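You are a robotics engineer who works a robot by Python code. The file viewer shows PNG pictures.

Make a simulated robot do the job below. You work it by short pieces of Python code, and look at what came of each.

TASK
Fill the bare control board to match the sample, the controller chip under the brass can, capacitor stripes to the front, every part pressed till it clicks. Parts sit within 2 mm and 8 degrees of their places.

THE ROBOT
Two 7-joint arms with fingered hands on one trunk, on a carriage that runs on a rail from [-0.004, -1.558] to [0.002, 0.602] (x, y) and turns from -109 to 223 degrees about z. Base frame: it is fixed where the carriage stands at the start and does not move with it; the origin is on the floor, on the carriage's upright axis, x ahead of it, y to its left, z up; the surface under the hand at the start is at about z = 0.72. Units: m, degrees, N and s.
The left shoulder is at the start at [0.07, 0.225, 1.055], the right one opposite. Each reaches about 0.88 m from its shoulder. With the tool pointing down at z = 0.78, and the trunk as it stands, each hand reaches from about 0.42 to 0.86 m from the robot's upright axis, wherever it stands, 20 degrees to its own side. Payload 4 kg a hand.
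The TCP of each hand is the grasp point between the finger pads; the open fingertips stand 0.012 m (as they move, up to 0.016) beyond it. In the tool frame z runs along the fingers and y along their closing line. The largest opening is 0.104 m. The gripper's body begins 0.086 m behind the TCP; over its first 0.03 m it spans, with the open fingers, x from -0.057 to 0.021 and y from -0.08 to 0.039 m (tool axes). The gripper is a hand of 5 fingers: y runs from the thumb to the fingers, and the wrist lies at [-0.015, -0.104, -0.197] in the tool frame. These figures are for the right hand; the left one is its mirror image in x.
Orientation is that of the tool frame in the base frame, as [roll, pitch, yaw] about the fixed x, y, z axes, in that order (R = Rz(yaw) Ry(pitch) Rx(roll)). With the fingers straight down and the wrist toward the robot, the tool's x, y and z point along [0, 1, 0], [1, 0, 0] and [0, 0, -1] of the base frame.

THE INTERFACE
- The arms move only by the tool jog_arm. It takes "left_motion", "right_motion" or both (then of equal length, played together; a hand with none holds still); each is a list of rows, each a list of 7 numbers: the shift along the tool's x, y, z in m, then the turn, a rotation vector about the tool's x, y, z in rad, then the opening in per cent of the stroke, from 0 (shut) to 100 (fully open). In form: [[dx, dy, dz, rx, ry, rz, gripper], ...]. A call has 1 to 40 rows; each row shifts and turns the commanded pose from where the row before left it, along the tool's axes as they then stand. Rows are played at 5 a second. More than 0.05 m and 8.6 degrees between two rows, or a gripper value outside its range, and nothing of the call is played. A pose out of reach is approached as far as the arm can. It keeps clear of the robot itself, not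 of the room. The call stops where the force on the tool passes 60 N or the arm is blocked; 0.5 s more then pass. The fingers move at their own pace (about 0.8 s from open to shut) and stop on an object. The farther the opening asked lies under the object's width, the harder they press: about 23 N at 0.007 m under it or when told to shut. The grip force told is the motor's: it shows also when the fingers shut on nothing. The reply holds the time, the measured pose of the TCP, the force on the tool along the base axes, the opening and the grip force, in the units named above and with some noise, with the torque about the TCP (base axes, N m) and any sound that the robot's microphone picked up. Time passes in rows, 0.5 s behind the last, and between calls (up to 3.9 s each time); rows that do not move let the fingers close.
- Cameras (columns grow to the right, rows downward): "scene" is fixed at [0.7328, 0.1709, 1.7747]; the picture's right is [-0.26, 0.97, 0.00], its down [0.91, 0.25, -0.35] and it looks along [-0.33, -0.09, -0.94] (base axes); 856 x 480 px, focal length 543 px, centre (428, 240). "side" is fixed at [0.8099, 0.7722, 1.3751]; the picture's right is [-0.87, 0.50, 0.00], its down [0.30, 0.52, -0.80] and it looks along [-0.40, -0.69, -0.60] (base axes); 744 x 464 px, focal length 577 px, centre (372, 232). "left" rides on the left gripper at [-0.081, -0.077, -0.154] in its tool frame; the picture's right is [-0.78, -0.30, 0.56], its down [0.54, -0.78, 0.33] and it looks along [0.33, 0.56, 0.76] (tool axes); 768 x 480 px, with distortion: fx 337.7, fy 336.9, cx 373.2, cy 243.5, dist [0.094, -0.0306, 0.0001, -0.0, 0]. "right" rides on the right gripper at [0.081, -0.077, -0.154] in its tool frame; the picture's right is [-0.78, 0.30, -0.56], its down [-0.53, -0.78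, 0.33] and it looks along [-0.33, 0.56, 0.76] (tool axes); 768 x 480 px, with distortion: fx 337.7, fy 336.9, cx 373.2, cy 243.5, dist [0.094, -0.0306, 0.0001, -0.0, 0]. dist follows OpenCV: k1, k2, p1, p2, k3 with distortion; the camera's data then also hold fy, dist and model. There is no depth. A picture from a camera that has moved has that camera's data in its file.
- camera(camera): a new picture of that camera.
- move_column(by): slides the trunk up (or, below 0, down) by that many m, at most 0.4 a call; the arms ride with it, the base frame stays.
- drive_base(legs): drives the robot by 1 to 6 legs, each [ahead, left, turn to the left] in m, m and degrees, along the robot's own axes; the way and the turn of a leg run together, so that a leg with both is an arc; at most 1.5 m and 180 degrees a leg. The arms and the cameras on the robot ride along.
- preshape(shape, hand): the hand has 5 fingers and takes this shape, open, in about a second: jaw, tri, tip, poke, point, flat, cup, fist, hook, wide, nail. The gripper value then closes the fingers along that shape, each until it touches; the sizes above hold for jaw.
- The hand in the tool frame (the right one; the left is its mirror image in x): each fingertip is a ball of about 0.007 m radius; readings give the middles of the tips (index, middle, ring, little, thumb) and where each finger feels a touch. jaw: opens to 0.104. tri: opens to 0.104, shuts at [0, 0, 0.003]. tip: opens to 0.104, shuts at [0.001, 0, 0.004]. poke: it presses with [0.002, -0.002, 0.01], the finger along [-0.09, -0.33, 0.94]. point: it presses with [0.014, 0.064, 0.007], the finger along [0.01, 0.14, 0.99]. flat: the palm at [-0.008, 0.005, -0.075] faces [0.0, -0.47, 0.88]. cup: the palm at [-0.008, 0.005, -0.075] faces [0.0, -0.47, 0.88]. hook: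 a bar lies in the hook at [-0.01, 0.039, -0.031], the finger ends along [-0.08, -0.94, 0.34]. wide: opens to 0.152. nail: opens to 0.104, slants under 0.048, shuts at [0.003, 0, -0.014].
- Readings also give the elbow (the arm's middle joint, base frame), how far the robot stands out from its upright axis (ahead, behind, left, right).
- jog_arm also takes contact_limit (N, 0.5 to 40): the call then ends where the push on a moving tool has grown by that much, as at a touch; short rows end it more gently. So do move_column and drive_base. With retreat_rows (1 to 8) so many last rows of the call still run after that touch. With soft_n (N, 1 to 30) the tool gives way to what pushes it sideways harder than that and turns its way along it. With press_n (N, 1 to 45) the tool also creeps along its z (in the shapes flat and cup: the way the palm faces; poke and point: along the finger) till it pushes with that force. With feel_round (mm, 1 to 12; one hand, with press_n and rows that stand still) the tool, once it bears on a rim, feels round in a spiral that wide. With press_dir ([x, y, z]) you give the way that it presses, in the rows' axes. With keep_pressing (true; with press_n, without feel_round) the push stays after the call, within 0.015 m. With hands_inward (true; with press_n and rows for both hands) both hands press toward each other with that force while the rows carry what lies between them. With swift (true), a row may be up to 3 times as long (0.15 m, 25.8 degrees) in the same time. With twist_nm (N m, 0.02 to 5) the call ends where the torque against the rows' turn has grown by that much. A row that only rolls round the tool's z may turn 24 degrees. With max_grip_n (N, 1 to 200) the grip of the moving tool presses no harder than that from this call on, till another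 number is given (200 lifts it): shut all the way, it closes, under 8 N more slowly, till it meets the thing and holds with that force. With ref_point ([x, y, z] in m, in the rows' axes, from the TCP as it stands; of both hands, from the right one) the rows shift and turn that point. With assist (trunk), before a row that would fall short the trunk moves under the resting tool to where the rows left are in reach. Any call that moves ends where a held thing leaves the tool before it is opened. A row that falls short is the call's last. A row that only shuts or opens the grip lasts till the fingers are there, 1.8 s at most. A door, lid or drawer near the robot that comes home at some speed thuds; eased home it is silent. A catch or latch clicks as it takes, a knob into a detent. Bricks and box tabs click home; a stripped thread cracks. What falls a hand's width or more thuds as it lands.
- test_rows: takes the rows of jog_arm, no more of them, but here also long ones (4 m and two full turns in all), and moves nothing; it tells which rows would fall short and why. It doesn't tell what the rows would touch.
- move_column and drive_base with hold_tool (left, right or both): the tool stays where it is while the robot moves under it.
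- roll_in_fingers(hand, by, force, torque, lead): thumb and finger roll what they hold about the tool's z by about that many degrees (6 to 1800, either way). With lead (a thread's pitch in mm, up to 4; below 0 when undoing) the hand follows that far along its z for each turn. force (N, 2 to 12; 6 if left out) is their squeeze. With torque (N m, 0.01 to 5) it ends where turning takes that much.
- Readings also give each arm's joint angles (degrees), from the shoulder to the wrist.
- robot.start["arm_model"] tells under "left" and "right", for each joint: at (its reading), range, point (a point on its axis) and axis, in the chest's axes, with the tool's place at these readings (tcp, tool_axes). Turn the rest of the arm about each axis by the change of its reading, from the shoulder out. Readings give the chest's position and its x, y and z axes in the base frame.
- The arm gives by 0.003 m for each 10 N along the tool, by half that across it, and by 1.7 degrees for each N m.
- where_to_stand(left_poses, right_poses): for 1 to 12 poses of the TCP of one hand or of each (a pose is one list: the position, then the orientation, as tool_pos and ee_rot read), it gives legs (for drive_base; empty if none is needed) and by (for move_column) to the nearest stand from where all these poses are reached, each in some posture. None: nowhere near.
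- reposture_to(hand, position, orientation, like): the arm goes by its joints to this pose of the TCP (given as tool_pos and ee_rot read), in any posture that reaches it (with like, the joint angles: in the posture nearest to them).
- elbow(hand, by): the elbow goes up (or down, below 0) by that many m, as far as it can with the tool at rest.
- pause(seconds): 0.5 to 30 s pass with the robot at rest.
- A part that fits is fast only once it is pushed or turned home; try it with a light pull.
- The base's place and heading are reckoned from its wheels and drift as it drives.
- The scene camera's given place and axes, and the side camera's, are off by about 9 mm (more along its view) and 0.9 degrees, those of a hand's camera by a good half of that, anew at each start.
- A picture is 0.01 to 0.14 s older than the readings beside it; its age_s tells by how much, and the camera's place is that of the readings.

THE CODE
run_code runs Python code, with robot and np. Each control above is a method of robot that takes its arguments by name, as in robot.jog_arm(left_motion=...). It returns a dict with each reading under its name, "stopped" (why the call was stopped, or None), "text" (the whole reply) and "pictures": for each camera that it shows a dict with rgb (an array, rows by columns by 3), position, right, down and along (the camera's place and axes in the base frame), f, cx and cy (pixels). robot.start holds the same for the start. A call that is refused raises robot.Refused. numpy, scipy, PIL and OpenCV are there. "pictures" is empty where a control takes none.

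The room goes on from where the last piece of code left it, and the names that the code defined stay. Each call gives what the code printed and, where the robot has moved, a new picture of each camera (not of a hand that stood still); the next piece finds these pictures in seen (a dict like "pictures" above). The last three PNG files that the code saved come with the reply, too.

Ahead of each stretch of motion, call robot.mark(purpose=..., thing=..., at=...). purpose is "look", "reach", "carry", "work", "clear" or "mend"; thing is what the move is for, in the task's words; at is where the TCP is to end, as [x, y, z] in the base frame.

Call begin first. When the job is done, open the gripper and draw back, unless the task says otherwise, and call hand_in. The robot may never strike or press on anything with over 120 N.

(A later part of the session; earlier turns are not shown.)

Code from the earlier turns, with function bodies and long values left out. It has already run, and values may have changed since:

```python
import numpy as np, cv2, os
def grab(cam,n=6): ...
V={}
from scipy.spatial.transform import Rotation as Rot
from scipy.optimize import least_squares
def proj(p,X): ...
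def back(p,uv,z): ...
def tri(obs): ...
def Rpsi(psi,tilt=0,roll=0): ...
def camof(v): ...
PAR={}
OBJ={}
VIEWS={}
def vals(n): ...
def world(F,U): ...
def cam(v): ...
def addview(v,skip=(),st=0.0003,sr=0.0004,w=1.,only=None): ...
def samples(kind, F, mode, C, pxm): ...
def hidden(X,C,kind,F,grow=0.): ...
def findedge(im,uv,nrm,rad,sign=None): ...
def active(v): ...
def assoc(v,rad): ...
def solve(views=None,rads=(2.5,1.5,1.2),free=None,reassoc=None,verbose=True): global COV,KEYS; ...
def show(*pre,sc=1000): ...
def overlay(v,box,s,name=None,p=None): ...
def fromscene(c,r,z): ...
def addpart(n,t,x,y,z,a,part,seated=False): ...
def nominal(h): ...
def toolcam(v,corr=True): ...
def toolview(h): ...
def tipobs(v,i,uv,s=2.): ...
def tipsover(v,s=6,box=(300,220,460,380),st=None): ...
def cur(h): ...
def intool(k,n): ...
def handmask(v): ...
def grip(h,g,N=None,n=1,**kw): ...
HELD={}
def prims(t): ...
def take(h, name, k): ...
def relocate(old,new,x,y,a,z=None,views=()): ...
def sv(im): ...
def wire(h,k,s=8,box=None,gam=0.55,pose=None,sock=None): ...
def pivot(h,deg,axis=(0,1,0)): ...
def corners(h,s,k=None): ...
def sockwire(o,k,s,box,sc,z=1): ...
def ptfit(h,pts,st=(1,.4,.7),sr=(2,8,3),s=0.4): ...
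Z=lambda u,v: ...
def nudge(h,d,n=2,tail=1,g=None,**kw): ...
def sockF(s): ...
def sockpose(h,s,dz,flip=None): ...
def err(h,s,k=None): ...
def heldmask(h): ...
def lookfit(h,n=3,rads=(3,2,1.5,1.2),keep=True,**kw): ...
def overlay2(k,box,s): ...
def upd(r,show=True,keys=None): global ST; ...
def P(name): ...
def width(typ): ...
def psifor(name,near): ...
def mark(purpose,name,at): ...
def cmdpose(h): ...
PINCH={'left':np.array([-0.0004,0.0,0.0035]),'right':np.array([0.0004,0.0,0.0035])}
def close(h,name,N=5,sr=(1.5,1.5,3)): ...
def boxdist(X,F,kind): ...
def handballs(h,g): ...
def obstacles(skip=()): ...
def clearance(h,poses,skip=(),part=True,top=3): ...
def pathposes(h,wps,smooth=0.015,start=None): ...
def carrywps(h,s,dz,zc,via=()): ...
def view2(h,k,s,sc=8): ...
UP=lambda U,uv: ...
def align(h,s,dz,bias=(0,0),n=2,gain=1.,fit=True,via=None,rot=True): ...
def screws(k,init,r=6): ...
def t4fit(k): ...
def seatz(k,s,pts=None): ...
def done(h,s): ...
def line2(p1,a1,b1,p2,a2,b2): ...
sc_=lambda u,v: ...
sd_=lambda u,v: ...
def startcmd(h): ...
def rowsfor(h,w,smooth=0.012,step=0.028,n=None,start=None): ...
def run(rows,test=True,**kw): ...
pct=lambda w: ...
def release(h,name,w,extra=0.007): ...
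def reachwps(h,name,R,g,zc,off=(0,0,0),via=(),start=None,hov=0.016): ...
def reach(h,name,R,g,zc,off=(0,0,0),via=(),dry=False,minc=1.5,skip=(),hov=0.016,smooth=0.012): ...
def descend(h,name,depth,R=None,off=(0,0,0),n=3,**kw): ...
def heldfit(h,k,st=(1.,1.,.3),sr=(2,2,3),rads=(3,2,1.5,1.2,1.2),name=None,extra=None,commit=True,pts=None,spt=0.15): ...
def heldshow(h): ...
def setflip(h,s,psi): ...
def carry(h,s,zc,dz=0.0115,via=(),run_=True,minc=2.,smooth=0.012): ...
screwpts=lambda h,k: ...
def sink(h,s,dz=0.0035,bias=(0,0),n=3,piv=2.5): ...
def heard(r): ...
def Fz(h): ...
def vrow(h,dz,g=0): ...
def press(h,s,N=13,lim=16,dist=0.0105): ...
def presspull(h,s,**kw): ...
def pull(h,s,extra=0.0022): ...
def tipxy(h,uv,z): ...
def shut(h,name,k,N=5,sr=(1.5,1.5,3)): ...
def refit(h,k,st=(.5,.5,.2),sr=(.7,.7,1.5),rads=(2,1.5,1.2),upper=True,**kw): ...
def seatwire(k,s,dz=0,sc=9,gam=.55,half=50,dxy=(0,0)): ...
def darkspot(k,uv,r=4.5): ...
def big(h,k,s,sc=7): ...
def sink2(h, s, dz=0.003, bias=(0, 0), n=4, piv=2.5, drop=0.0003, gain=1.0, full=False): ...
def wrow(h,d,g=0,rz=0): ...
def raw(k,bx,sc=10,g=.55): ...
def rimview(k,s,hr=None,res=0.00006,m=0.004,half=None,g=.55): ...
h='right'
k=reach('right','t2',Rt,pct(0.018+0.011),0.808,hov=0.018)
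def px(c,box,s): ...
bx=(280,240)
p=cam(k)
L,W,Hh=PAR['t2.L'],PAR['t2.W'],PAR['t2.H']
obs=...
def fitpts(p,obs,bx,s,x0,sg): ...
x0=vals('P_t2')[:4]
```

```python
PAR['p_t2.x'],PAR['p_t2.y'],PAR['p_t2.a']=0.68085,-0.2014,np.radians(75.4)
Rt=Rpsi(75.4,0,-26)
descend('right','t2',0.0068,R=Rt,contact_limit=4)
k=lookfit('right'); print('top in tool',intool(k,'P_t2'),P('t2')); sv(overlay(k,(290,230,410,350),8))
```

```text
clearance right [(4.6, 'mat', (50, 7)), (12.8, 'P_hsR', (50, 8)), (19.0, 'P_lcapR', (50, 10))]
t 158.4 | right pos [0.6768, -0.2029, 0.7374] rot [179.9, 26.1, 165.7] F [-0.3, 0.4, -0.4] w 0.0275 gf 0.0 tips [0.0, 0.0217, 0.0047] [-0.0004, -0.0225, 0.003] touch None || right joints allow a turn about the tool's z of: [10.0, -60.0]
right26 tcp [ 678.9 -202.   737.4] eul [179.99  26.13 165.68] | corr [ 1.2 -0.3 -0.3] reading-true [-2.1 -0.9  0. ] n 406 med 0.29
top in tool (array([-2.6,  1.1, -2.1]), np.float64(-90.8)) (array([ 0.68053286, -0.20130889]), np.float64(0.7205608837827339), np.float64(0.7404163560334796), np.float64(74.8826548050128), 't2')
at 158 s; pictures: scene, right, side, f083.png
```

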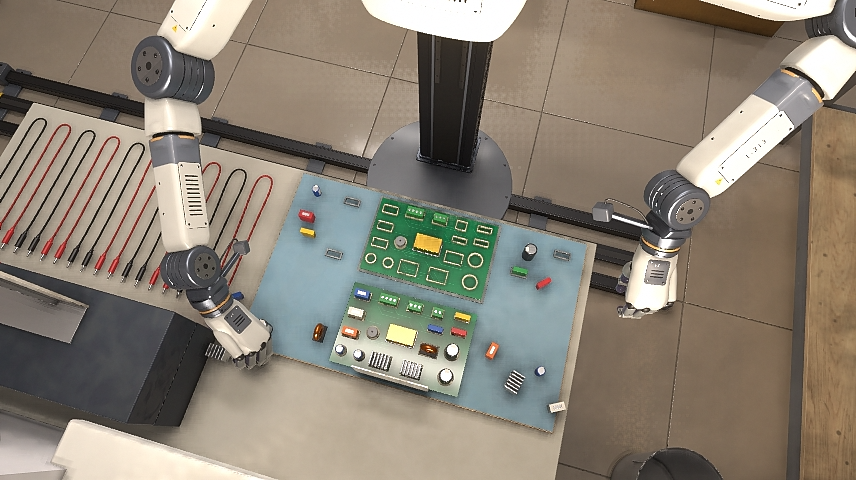

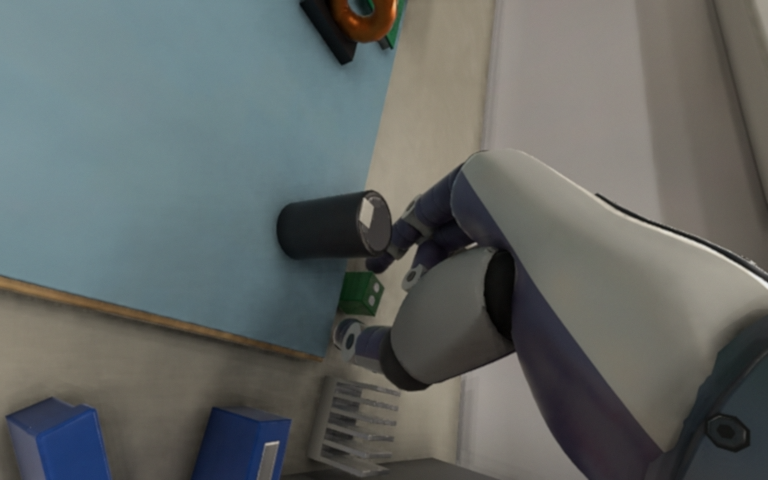

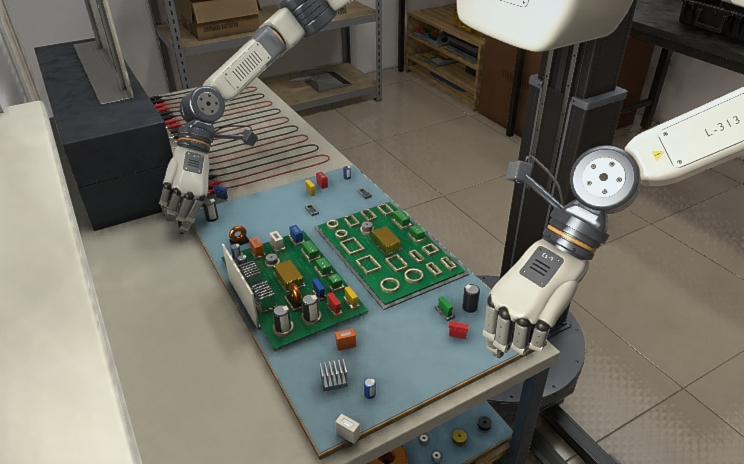

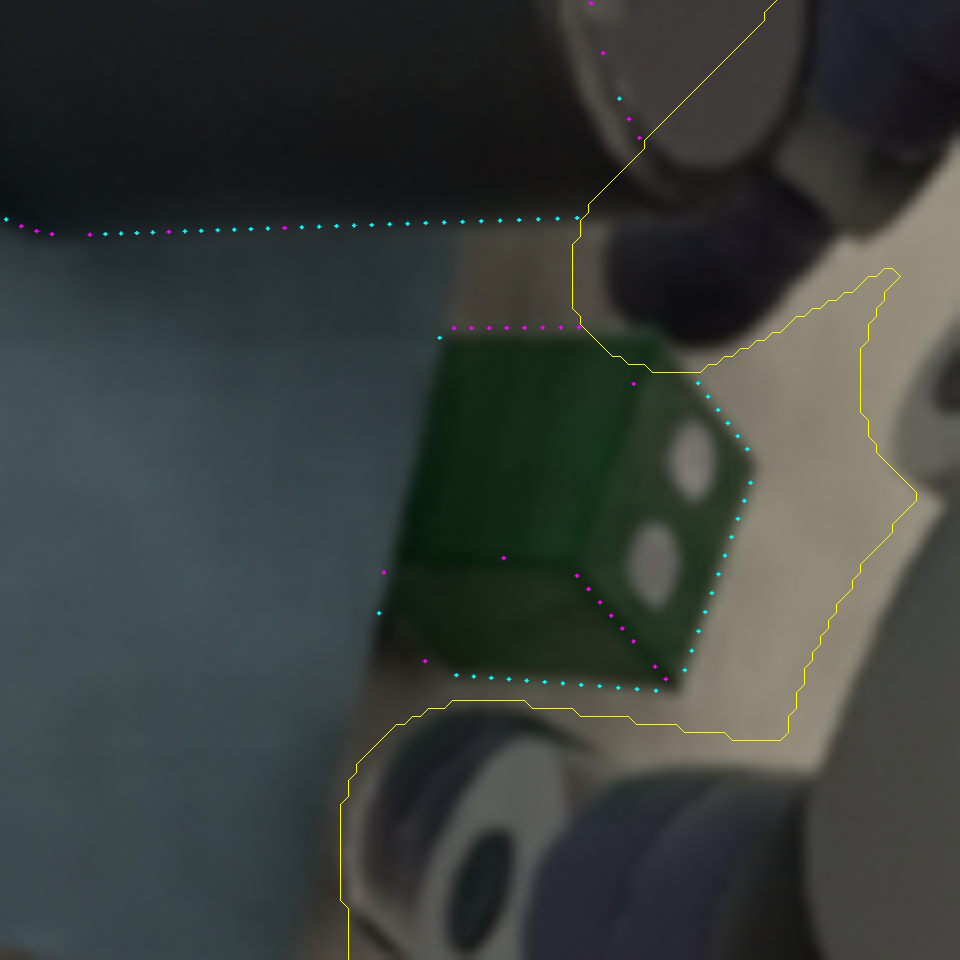

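```python
def brightspot(k,uv,r=4.):
    im=V[k]['f32'][...,0].astype(float); u,v=uv
    for it in range(4):
        yy,xx=np.mgrid[int(v)-8:int(v)+9,int(u)-8:int(u)+9]; g=im[yy,xx]; m=np.hypot(xx-u,yy-v); lo=np.median(g[(m>r+1)&(m<r+2.5)]); w=np.clip(g-lo-0.15*(g[m<r].max()-lo),0,None)*(m<r+1.5); u,v=(w*xx).sum()/w.sum(),(w*yy).sum()/w.sum()
    return np.array([u,v])
A=[brightspot('right25',px(c,(280,240),8)) for c in [(503,406),(463,508)]]; B=[brightspot('right26',px(c,(290,230),8)) for c in [(692,461),(654,565)]]
for a,b in zip(A,B):
    X,res=tri([(cam('right25'),a),(cam('right26'),b)]); t,R=toolcam('right26'); print(np.round(X*1000,2),res,'in tool',np.round(R.T@(X-t)*1000,1))
print(np.round(back(cam('right26'),np.array(B),P('t2')[2]+0.0003)*1000,2))
t,R=toolcam('right26'); print('pinch pt',np.round((t+R@PINCH['right'])*1000,1))
```

```text
[ 681.39 -197.64  741.09] [array([0.1, 0.1]), array([-0.1, -0.2])] in tool [-2.8  4.8 -2.7]
[ 678.28 -205.6   741.8 ] [array([0., 0.]), array([-0., -0.])] in tool [-2.2 -3.6 -3.8]
[[ 682.05 -197.51  740.72]
 [ 679.91 -205.17  740.72]]
pinch pt [ 680.4 -202.4  734.2]
at 158 s; pictures: none, as the robot has not moved
```

```python
def heldshow(h):
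    H=HELD[h]; R0=H.get('R0')
    if R0 is None: H['R0']=H['R'].copy(); R0=H['R0']
    d=np.degrees(Rot.from_matrix(R0.T@H['R']).as_rotvec())
    print('held',H['name'],'bottom',np.round(H['p']*1000,2),'turned since grasp (part axes)',np.round(d,1))
k=shut('right','t2',k); setflip('right','t2',90)
```

```text
held t2 bottom [ 6.15  1.07 15.73] turned since grasp (part axes) [0. 0. 0.]
t 159.7 | right pos [0.6767, -0.2031, 0.7374] rot [179.9, 26.1, 165.6] F [-0.08, 0.24, 0.27] w 0.0116 gf 5.1 tips [0.0014, 0.0126, 0.0048] [-0.0001, -0.0162, 0.0026] touch [[0.0007, 0.0086, 0.0047], None, None, None, [-0.0005, -0.0099, 0.0024]] || right joints allow a turn about the tool's z of: [10.0, -60.0]
right27 tcp [ 678.8 -202.2  737.3] eul [180.    26.13 165.68] | corr [ 1.2 -0.3 -0.5] reading-true [-2.1 -0.9  0.1] n 354 med 0.26
heldfit d [0.28 0.83 0.  ] [ 0.1 -0.  -1.6] sd [0.18 0.31 0.2 ] [1.3 1.4 1.5] n 26 med 0.11
held t2 bottom [ 6.46  1.72 15.73] turned since grasp (part axes) [-0.   0.7  1.4]
flip 0 psi at socket 89.0
at 160 s; pictures: scene, right, side, f084.png
```

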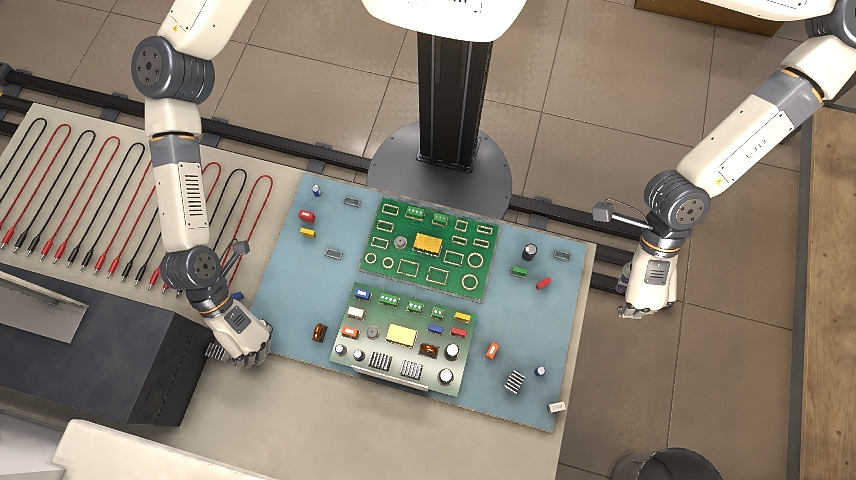

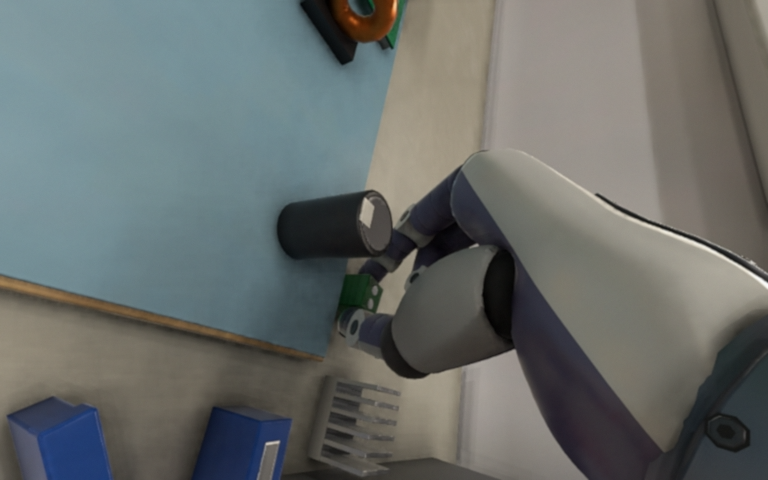

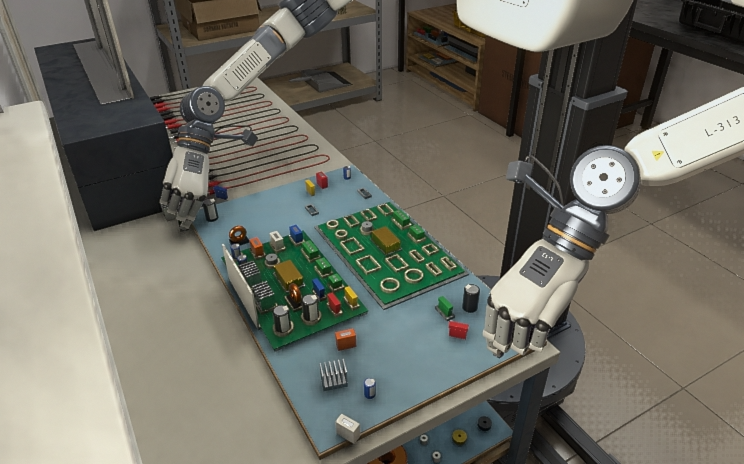

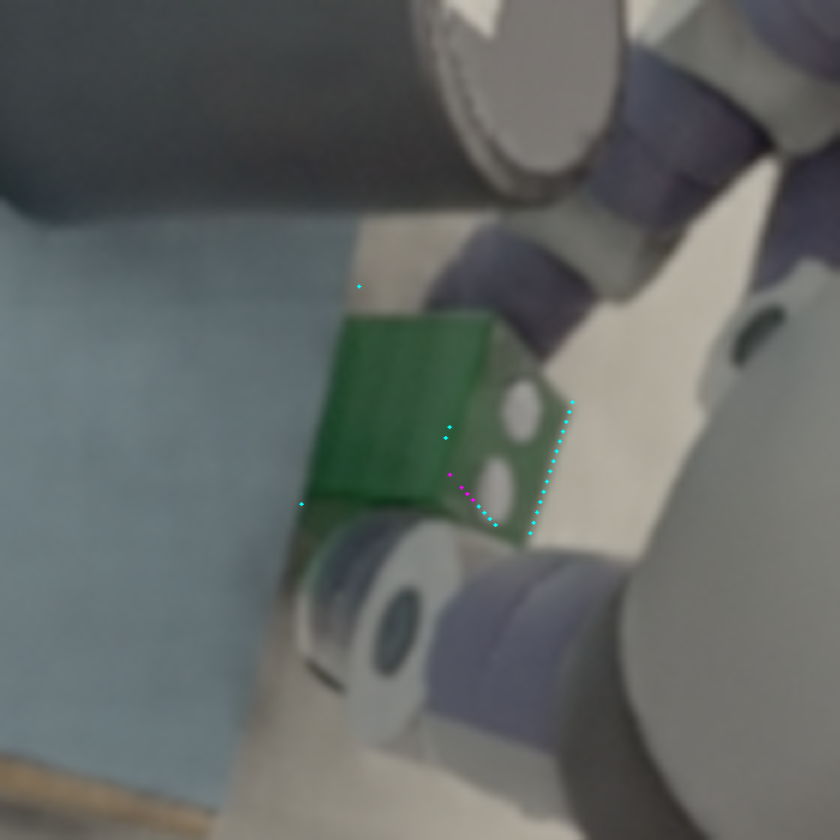

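```python
bx=(288,222)
def t2pts(cs,sc,bx,s):
    X=[(L/2,W/2,Hh),(-L/2,W/2,Hh),(-L/2,-W/2,Hh),(L/2,-W/2,Hh)]
    return [(np.array(a),px(b,bx,s)) for a,b in zip(X,cs) if b]+[(np.array([sg*0.004,0,Hh+0.0005]),brightspot(k,px(b,bx,s))) for sg,b in zip((1,-1),sc)]
ptfit(h,t2pts([(497,316),(443,499),(528,547),(572,402)],[(521,411),(495,492)],bx,6),st=(1,3,.7),sr=(4,4,6))
sv(wire(h,k))
```

```text
res [-0.2 -1.  -0.3  0.3 -0.8  4.4 -0.2 -1.8  0.6 -1.2  1.1 -1. ] [-1.68 -0.75  2.43]
held t2 bottom [ 5.59  0.99 17.7 ] turned since grasp (part axes) [3.  0.3 7.6]
at 160 s; pictures: f085.png
```

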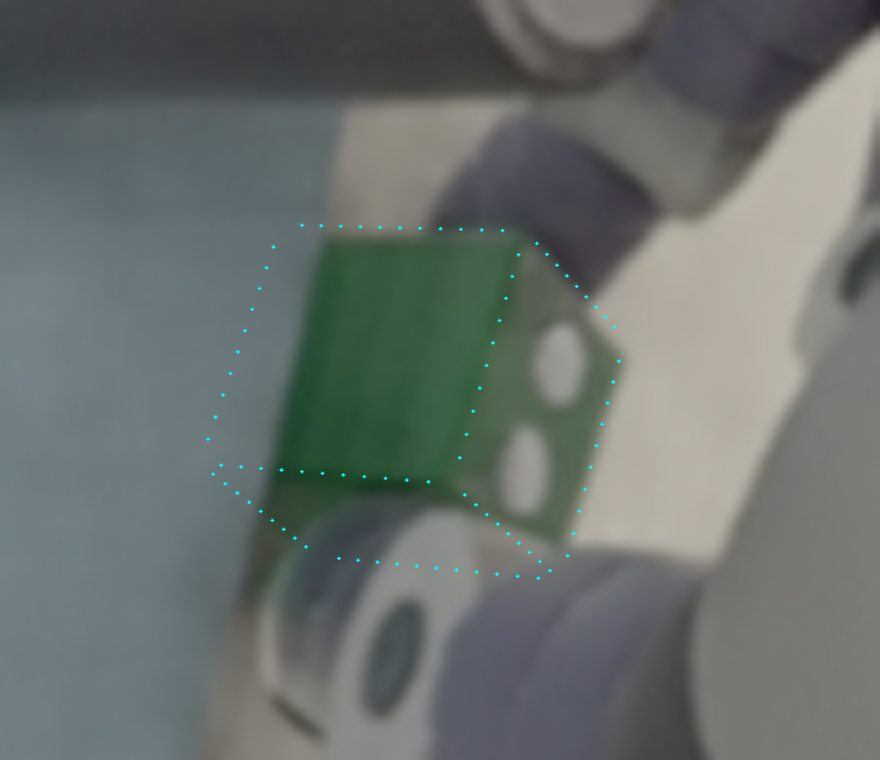

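```python
take(h,'t2','right26'); 
ptfit(h,t2pts([(497,316),(443,499),None,(572,402)],[(521,411),(495,492)],bx,6),st=(.8,3,.4),sr=(2,2,6))
sv(wire(h,k)); setflip('right','t2',90)
```

```text
held t2 bottom [ 6.15  1.07 15.73] turned since grasp (part axes) [0. 0. 0.]
res [-0.1 -0.5 -0.7  0.2 -0.4  0.3  0.4 -0.   0.8 -0. ] [-0.25 -1.92  0.1 ]
held t2 bottom [ 6.56 -1.3  15.51] turned since grasp (part axes) [2.8 1.7 4.1]
flip 0 psi at socket 85.7
at 160 s; pictures: f086.png
```

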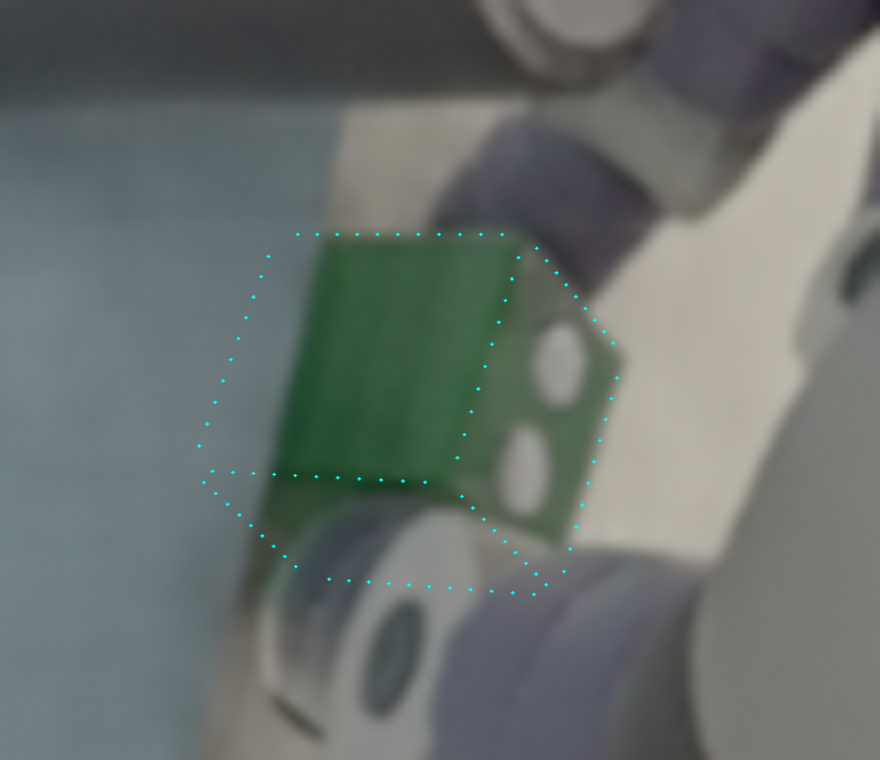

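```python
k=carry('right','t2',0.808,dz=0.0125)
```

```text
clearance right [(10.4, 'P_lcapR', (7, 29)), (12.2, 'B_t3', (48, 6)), (12.9, 'mat', (0, 29))]
t 164.4 | right pos [0.3182, 0.1203, 0.7727] rot [178.1, 28.7, 176.1] F [0.12, 0.38, -0.47] w 0.0104 gf 5.1 tips [0.0014, 0.0131, 0.0046] [0.001, -0.0159, 0.0024] touch [[0.0007, 0.0077, 0.0046], None, None, None, [0.001, -0.0099, 0.0032]] || right joints allow a turn about the tool's z of: [90.0, -130.0]
right28 tcp [318.  120.4 772.1] eul [178.06  28.58 176.01] | corr [ 0.6  0.3 -0.4] reading-true [ 0.2 -0.1  0.6] n 941 med 0.29
heldfit d [ 0.73 -0.42  0.08] [-0.1 -0.5  1. ] sd [0.19 0.24 0.28] [0.7 0.6 1. ] n 33 med 0.22
held t2 bottom [ 7.21 -1.58 15.66] turned since grasp (part axes) [2.3 1.2 3.3]
>> t2: bottom - socket (mm) [-1.88 -1.36 14.34] rot [ 0.5 -0.2 -0.6]
at 164 s; pictures: scene, right, side, f087.png
```

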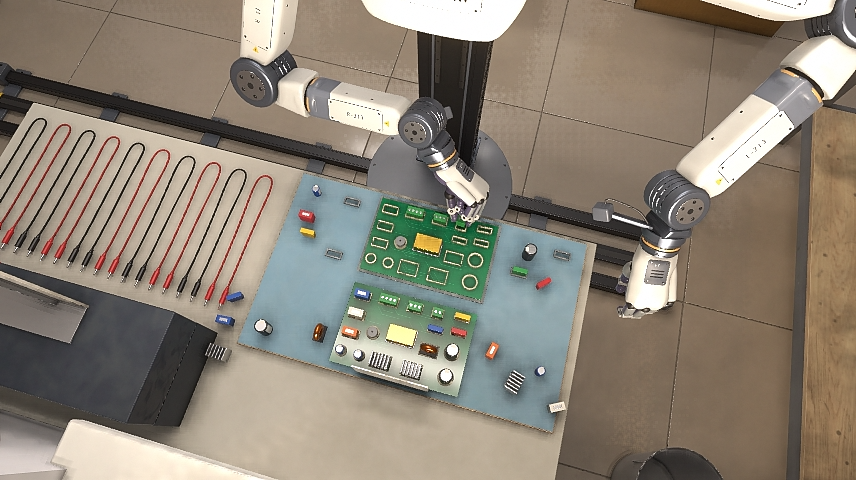

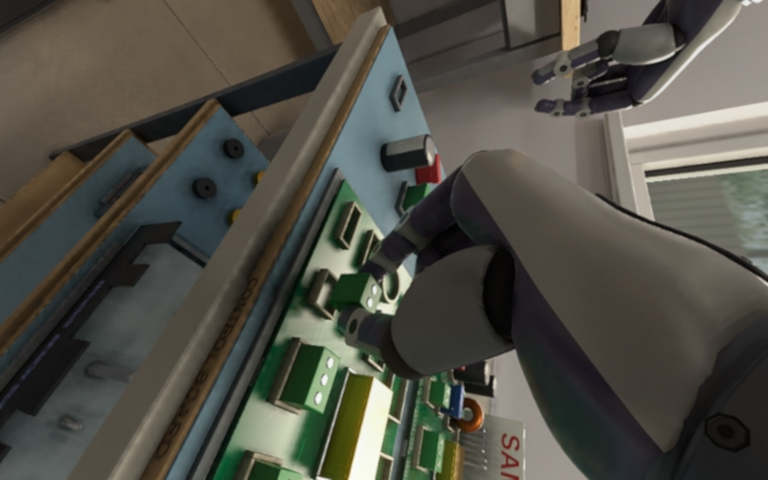

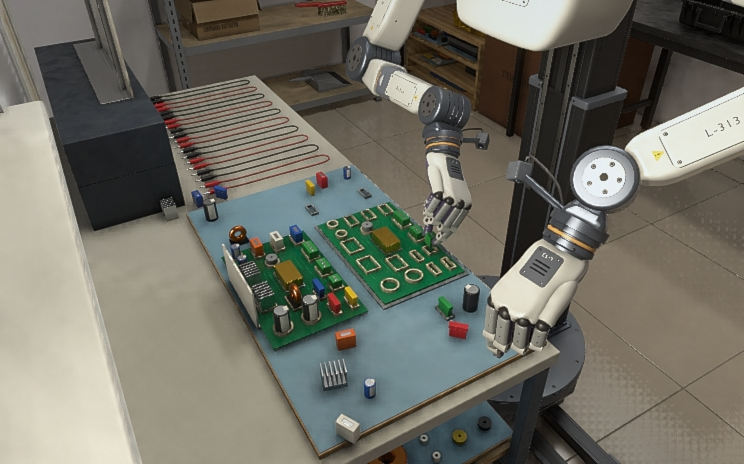

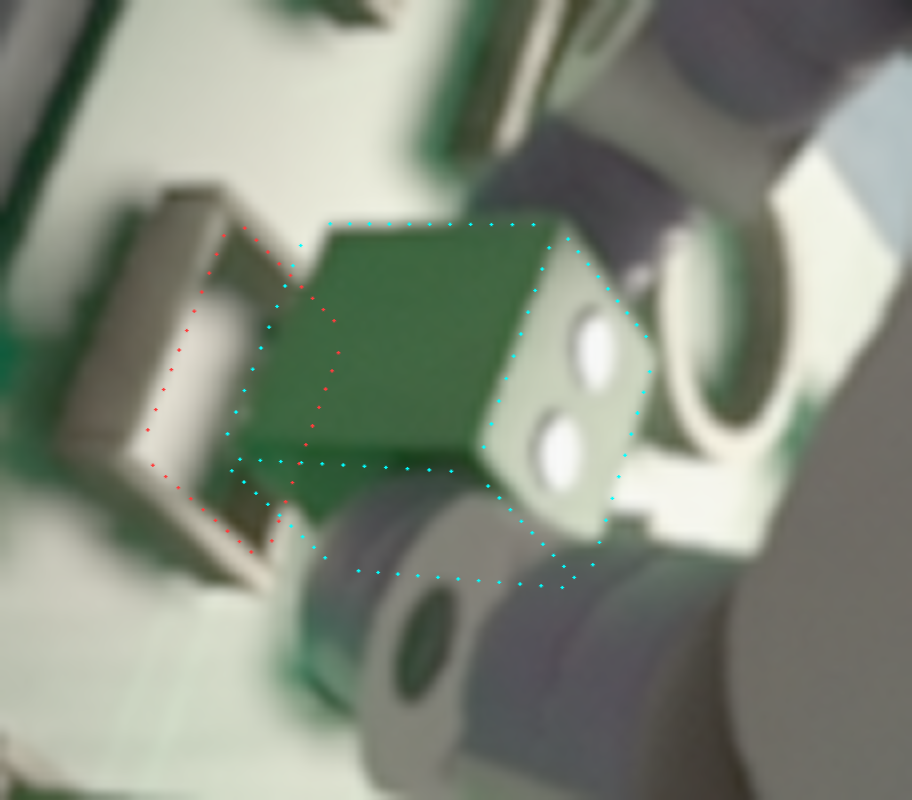

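```python
bx=(300,246)
pts=t2pts([(560,214),(473,450),None,(657,360)],[(596,348),(559,453)],bx,8)+[(np.array([L/2,W/2,0]),px((329,231),bx,8)),(np.array([-L/2,W/2,0]),px((236,447),bx,8))]
ptfit(h,pts,st=(1,1.5,.7),sr=(5,10,6)); err(h,'t2'); sv(view2(h,k,'t2'))
sv(heldfit(h,k,st=(.7,.7,.4),sr=(2,3,2),rads=(1.5,1.2,1.2))); err(h,'t2'); sv(view2(h,k,'t2'))
```

```text
res [ 0.3  0.5  0.1 -0.1  1.2 -0.1  0.2 -0.3  0.1 -0.3 -0.5 -0.1 -1.2  0.2] [-1.09  0.89  1.14]
held t2 bottom [ 5.49 -0.83 17.13] turned since grasp (part axes) [-1.1  1.9 -1.8]
>> t2: bottom - socket (mm) [ 0.36 -0.71 13.89] rot [-0.3 -3.5 -5.7]
heldfit d [ 0.13 -0.    0.13] [0.4 1.5 0.7] sd [0.19 0.23 0.35] [0.6 0.7 0.8] n 70 med 0.19
held t2 bottom [ 6.   -0.85 17.1 ] turned since grasp (part axes) [ 0.5  2.  -2.5]
>> t2: bottom - socket (mm) [-0.09 -0.7  13.67] rot [-0.3 -1.9 -6.4]
at 164 s; pictures: f088.png, f089.png, f090.png
```

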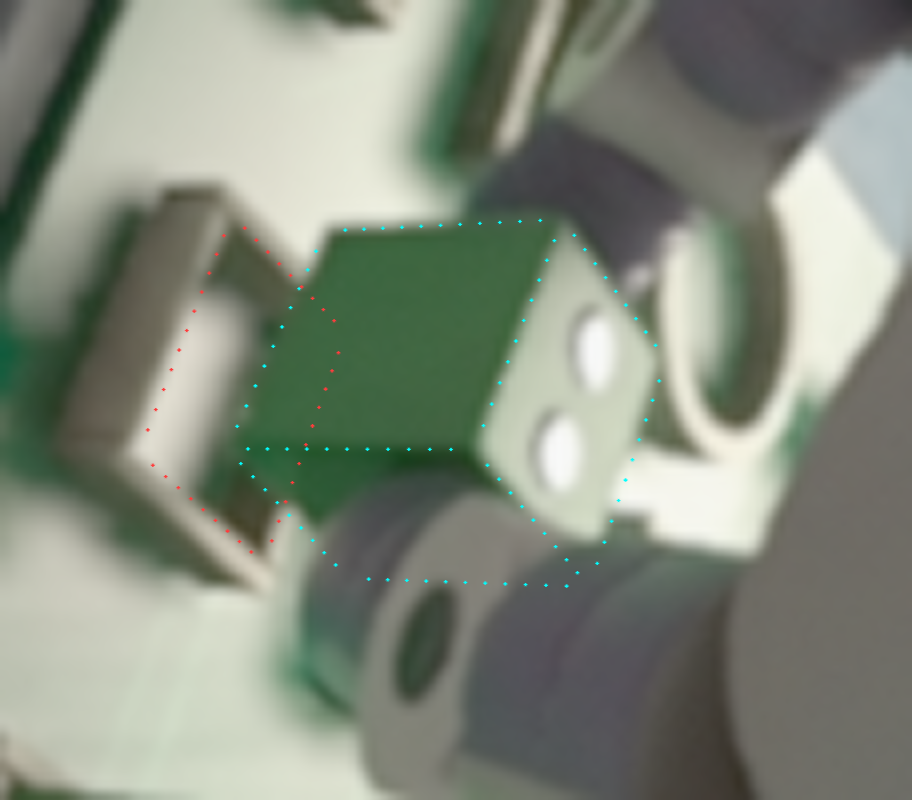

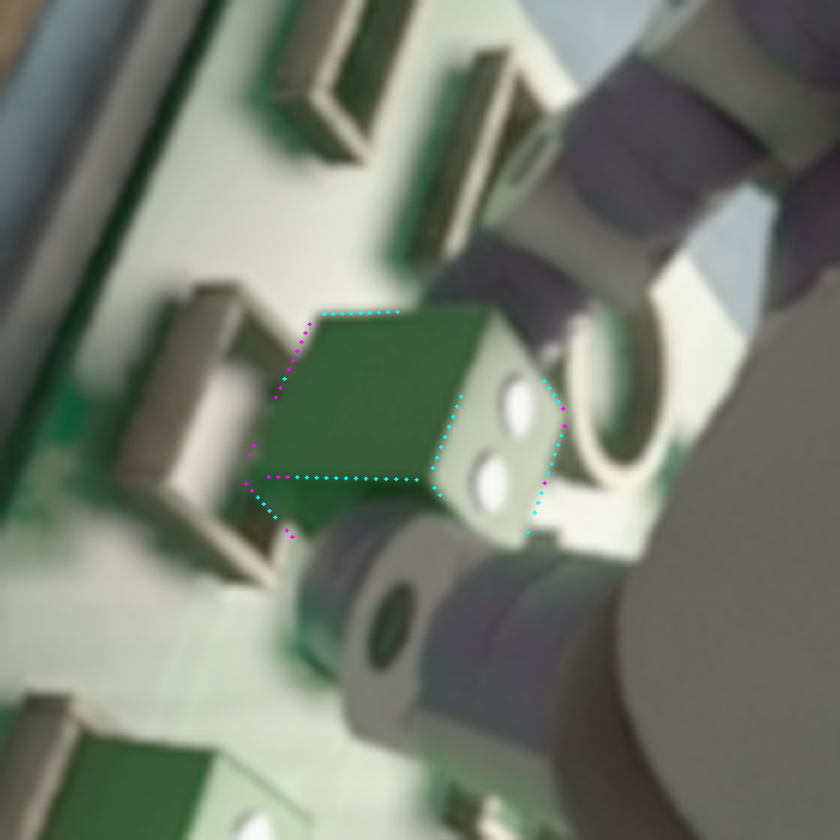

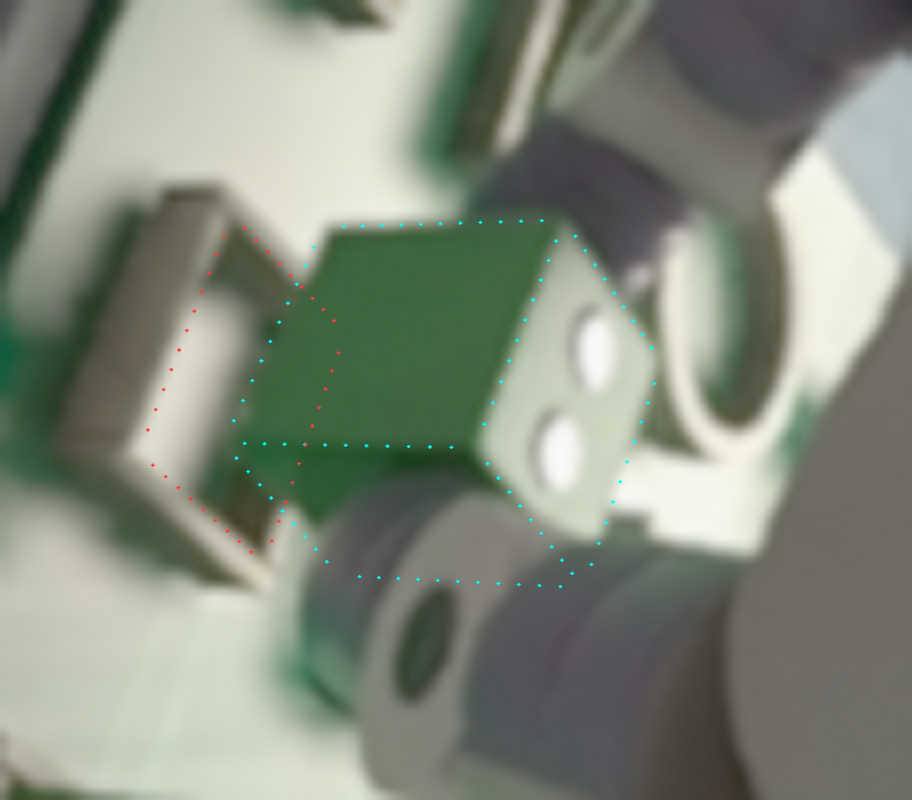

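```python
sv(seatwire(k,'t3',0,sc=8,half=50))
print(list(VIEWS.keys()))
def fixwire(c,h,k,s=None,sc=14,half=26,n=8):
    g=grab(c,n); ref=[v for v in VIEWS if camof(v)==c][-1]; p=cam(ref); t,R=toolcam(k); H=HELD[h]; a=t+R@H['p']; b=R@H['R']
    cc=proj(p,a+[0,0,0.004]).astype(int); x0,y0=cc-half
    o=np.clip(cv2.resize((255*(g['f32'][y0:y0+2*half,x0:x0+2*half]/255)**0.6).astype(np.float32),None,fx=sc,fy=sc,interpolation=cv2.INTER_CUBIC),0,255).astype(np.uint8); o0=o.copy()
    C=b.T@(p['position']-a)
    for kind,F,mode in prims(H['typ']):
        U,T=samples(kind,F,mode,C,0.0005)
        for u in proj(p,world(F,U)@b.T+a): cv2.circle(o,tuple(np.round(((u-[x0,y0]+.5)*sc-.5)*16).astype(int)),20,(0,255,255),-1,cv2.LINE_AA,4)
    if s:
        F=vals('ko_'+s); U,T=samples(OBJ['ko_'+s]['kind'],F,'top',p['position'],0.0005); U[:,2]=1
        for u in proj(p,world(F,U)): cv2.circle(o,tuple(np.round(((u-[x0,y0]+.5)*sc-.5)*16).astype(int)),20,(255,60,60),-1,cv2.LINE_AA,4)
    return np.hstack([o0,o])
sv(fixwire('side',h,k,'t2')); sv(fixwire('scene',h,k,'t2',half=20,sc=18))
```

```text
['scene1', 'side1', 'left0', 'right0', 'right1', 'left3', 'left4', 'left6', 'side3', 'left7', 'left8', 'left11', 'left14', 'left17', 'left21', 'left25', 'left34', 'left37', 'right2', 'right5', 'right13', 'right14', 'right16', 'right25', 'right26', 'right28']
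at 164 s; pictures: f091.png, f092.png, f093.png
```

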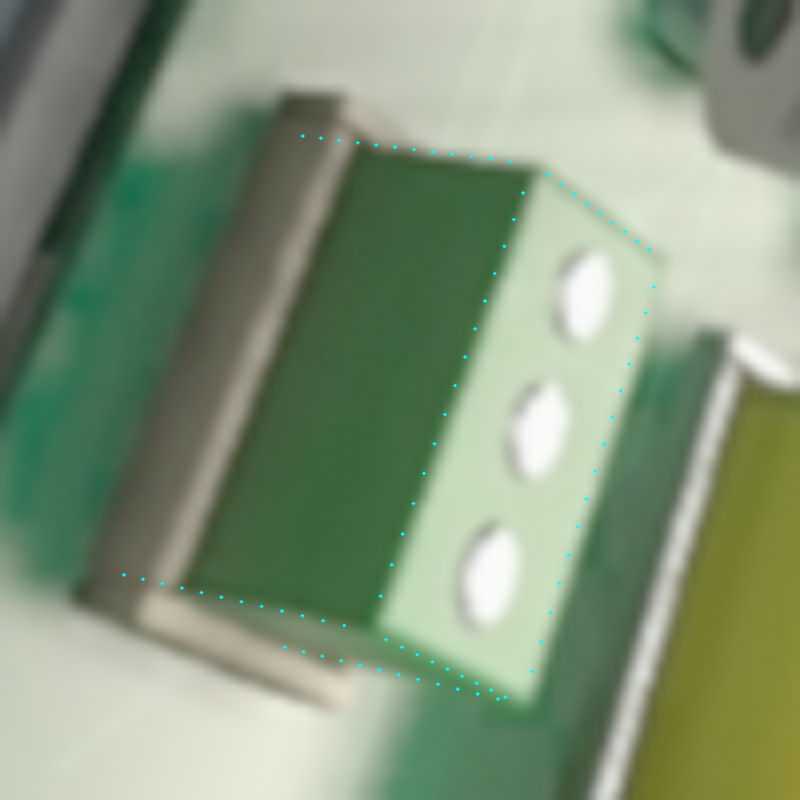

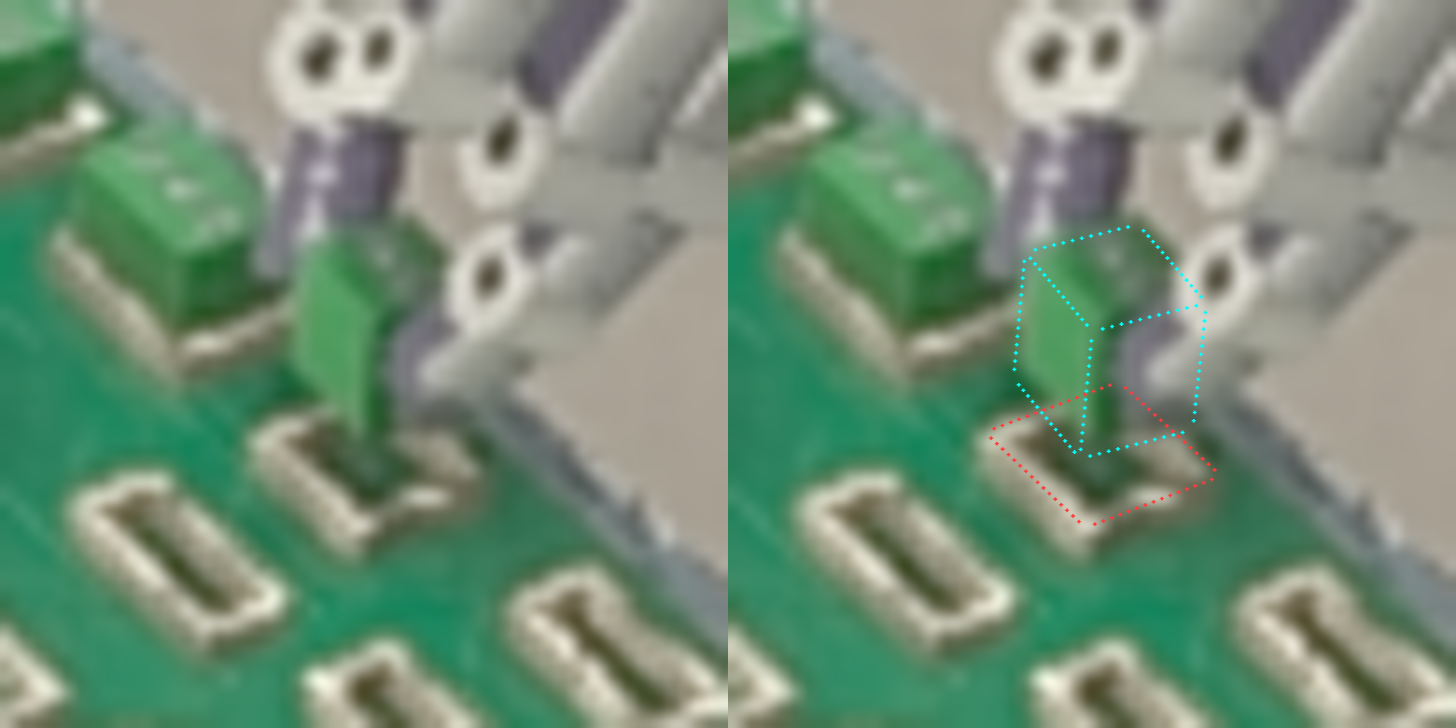

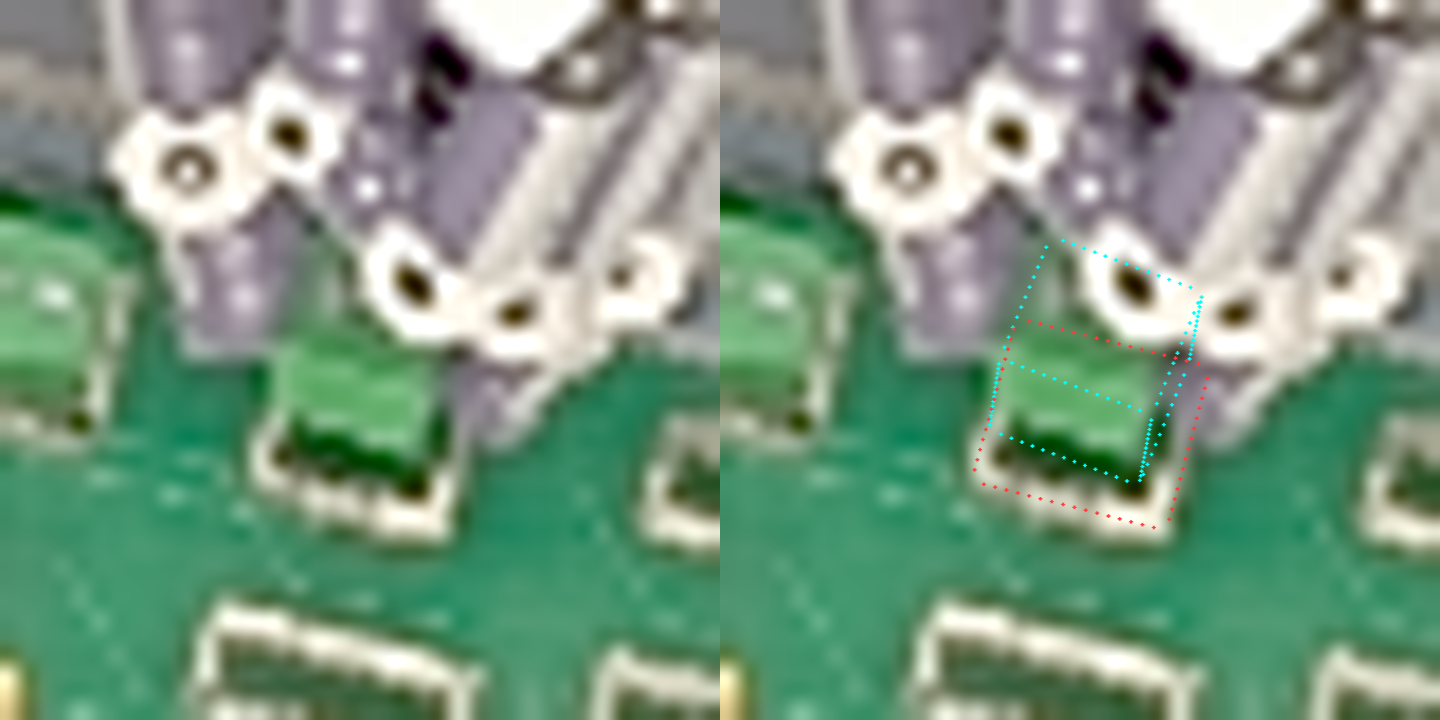

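```python
def fixdepth(h,v,up=None):
    H=HELD[h]; c=toolview(h)['position']; mid=H['p']+H['R']@np.array([0,0,0.012]); d=(mid-c)/np.linalg.norm(mid-c); dn=-H['R'][:,2]
    H['p']=H['p']+d*(v-dn@H['p'])/(dn@d); heldshow(h)
print(-HELD[h]['R'][:,2]@HELD[h]['p'])
fixdepth(h,0.0168); err(h,'t2')
sv(fixwire('side',h,k,'t2')); sv(fixwire('scene',h,k,'t2',half=20,sc=18))
```

```text
0.017993757753771784
held t2 bottom [ 6.83 -1.74 15.31] turned since grasp (part axes) [ 0.5  2.  -2.5]
>> t2: bottom - socket (mm) [-1.72 -1.55 14.82] rot [-0.3 -1.9 -6.4]
at 164 s; pictures: f094.png, f095.png
```

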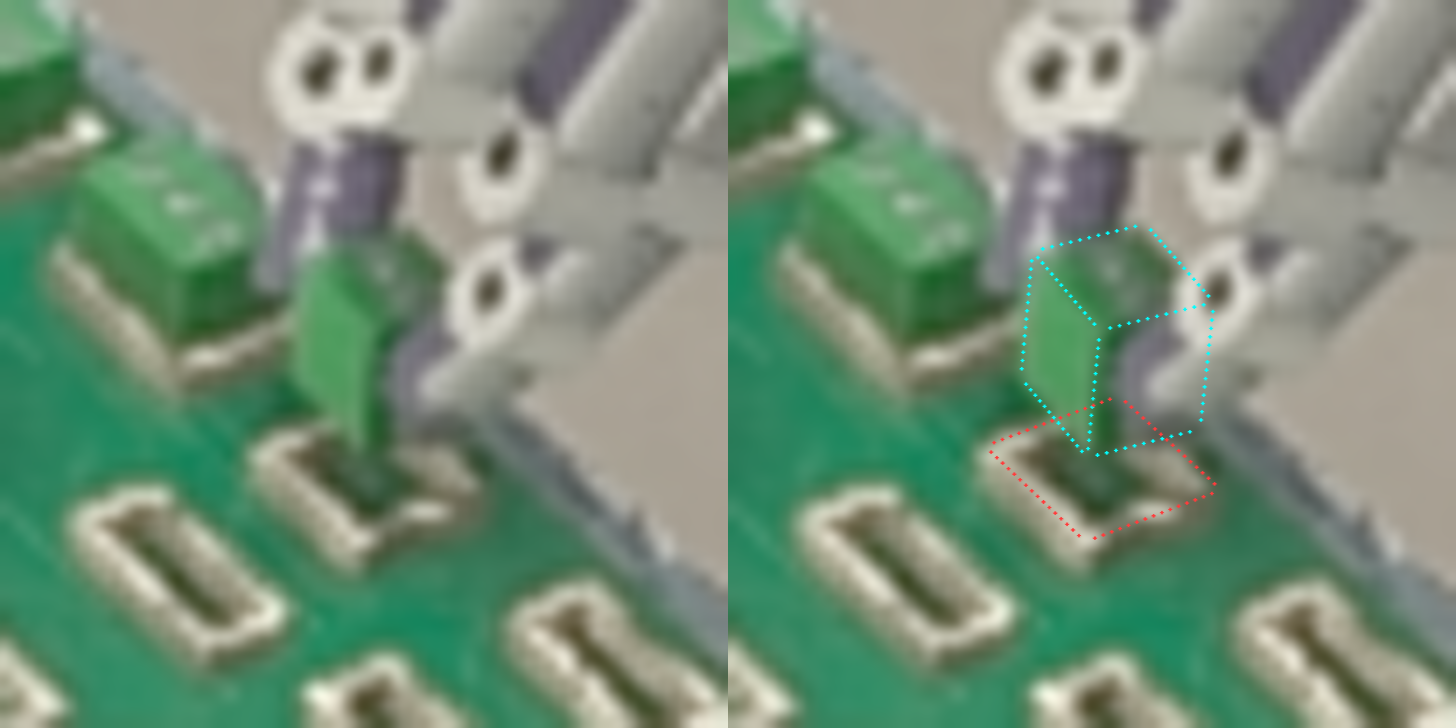

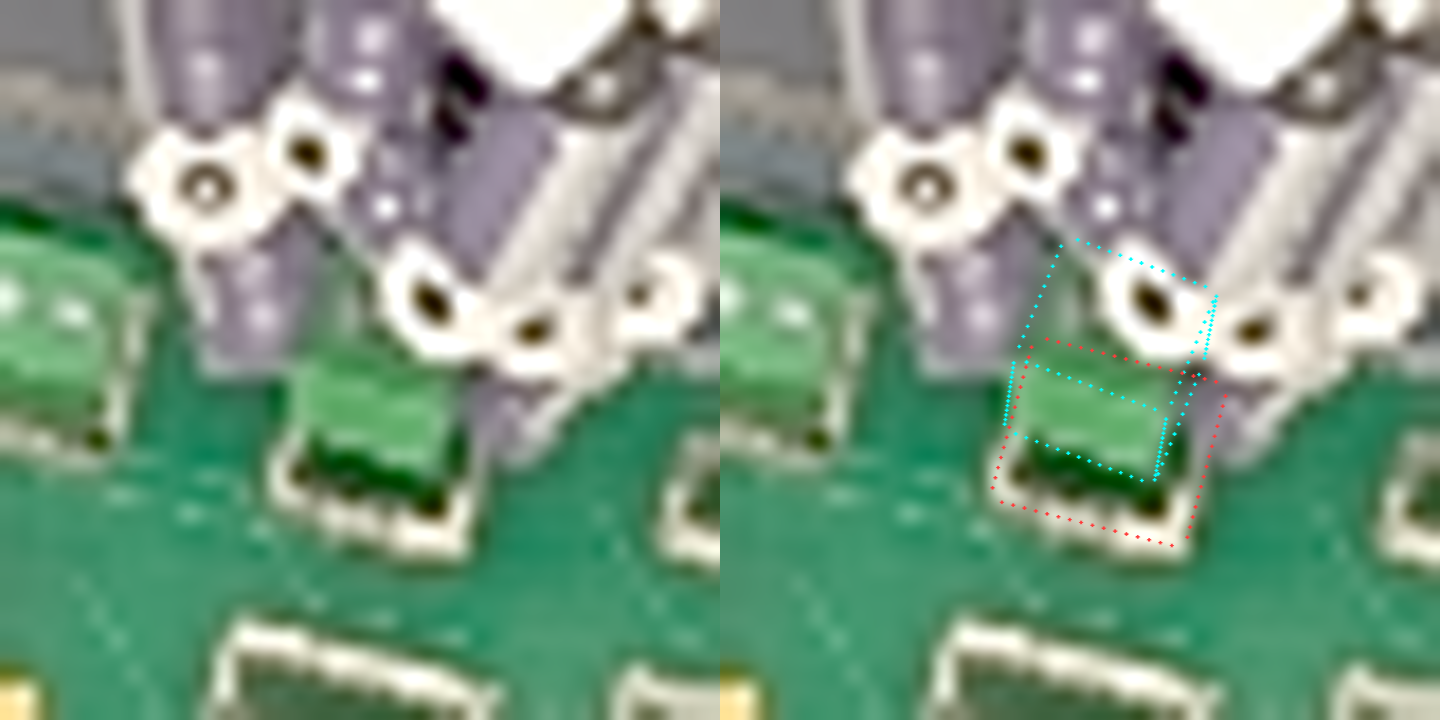

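```python
k=align('right','t2',0.008,gain=0.95,fit=False,n=3)
def refitd(h,k,v,**kw):
    heldfit(h,k,**kw); fixdepth(h,v)
refitd(h,k,0.0168,st=(.7,.7,.7),sr=(2,2,3),rads=(2.5,1.5,1.2,1.2)); err(h,'t2'); sv(view2(h,k,'t2')); sv(fixwire('side',h,k,'t2')); sv(fixwire('scene',h,k,'t2',half=20,sc=18))
```

```text
t 165.5 | right pos [0.3218, 0.1218, 0.7643] rot [177.6, 26.8, -178.3] F [0.05, 0.0, 0.42] w 0.0104 gf 4.8 tips [0.0014, 0.0131, 0.0046] [0.001, -0.0159, 0.0024] touch [[0.0005, 0.0085, 0.0059], None, None, None, [0.0008, -0.0105, 0.0024]] || right joints allow a turn about the tool's z of: [80.0, -130.0]
right29 tcp [321.6 122.8 765. ] eul [ 177.57   26.88 -178.18] | corr [ 0.2  0.7 -0.5] reading-true [ 0.2 -1.  -0.7] n 817 med 0.25
>> t2: bottom - socket (mm) [1.54 1.01 7.61] rot [ 0.2 -0.2 -0.4]
heldfit d [-0.08  0.17  0.38] [ 0.6 -0.  -0.7] sd [0.27 0.31 0.52] [0.7 0.6 0.8] n 75 med 0.27
held t2 bottom [ 6.71 -1.77 15.68] turned since grasp (part axes) [ 0.4  2.8 -2.2]
held t2 bottom [ 6.92 -2.   15.24] turned since grasp (part axes) [ 0.4  2.8 -2.2]
>> t2: bottom - socket (mm) [1.44 0.75 7.62] rot [-0.7 -0.3 -0.1]
at 166 s; pictures: scene, right, side, f097.png, f098.png, f099.png
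```

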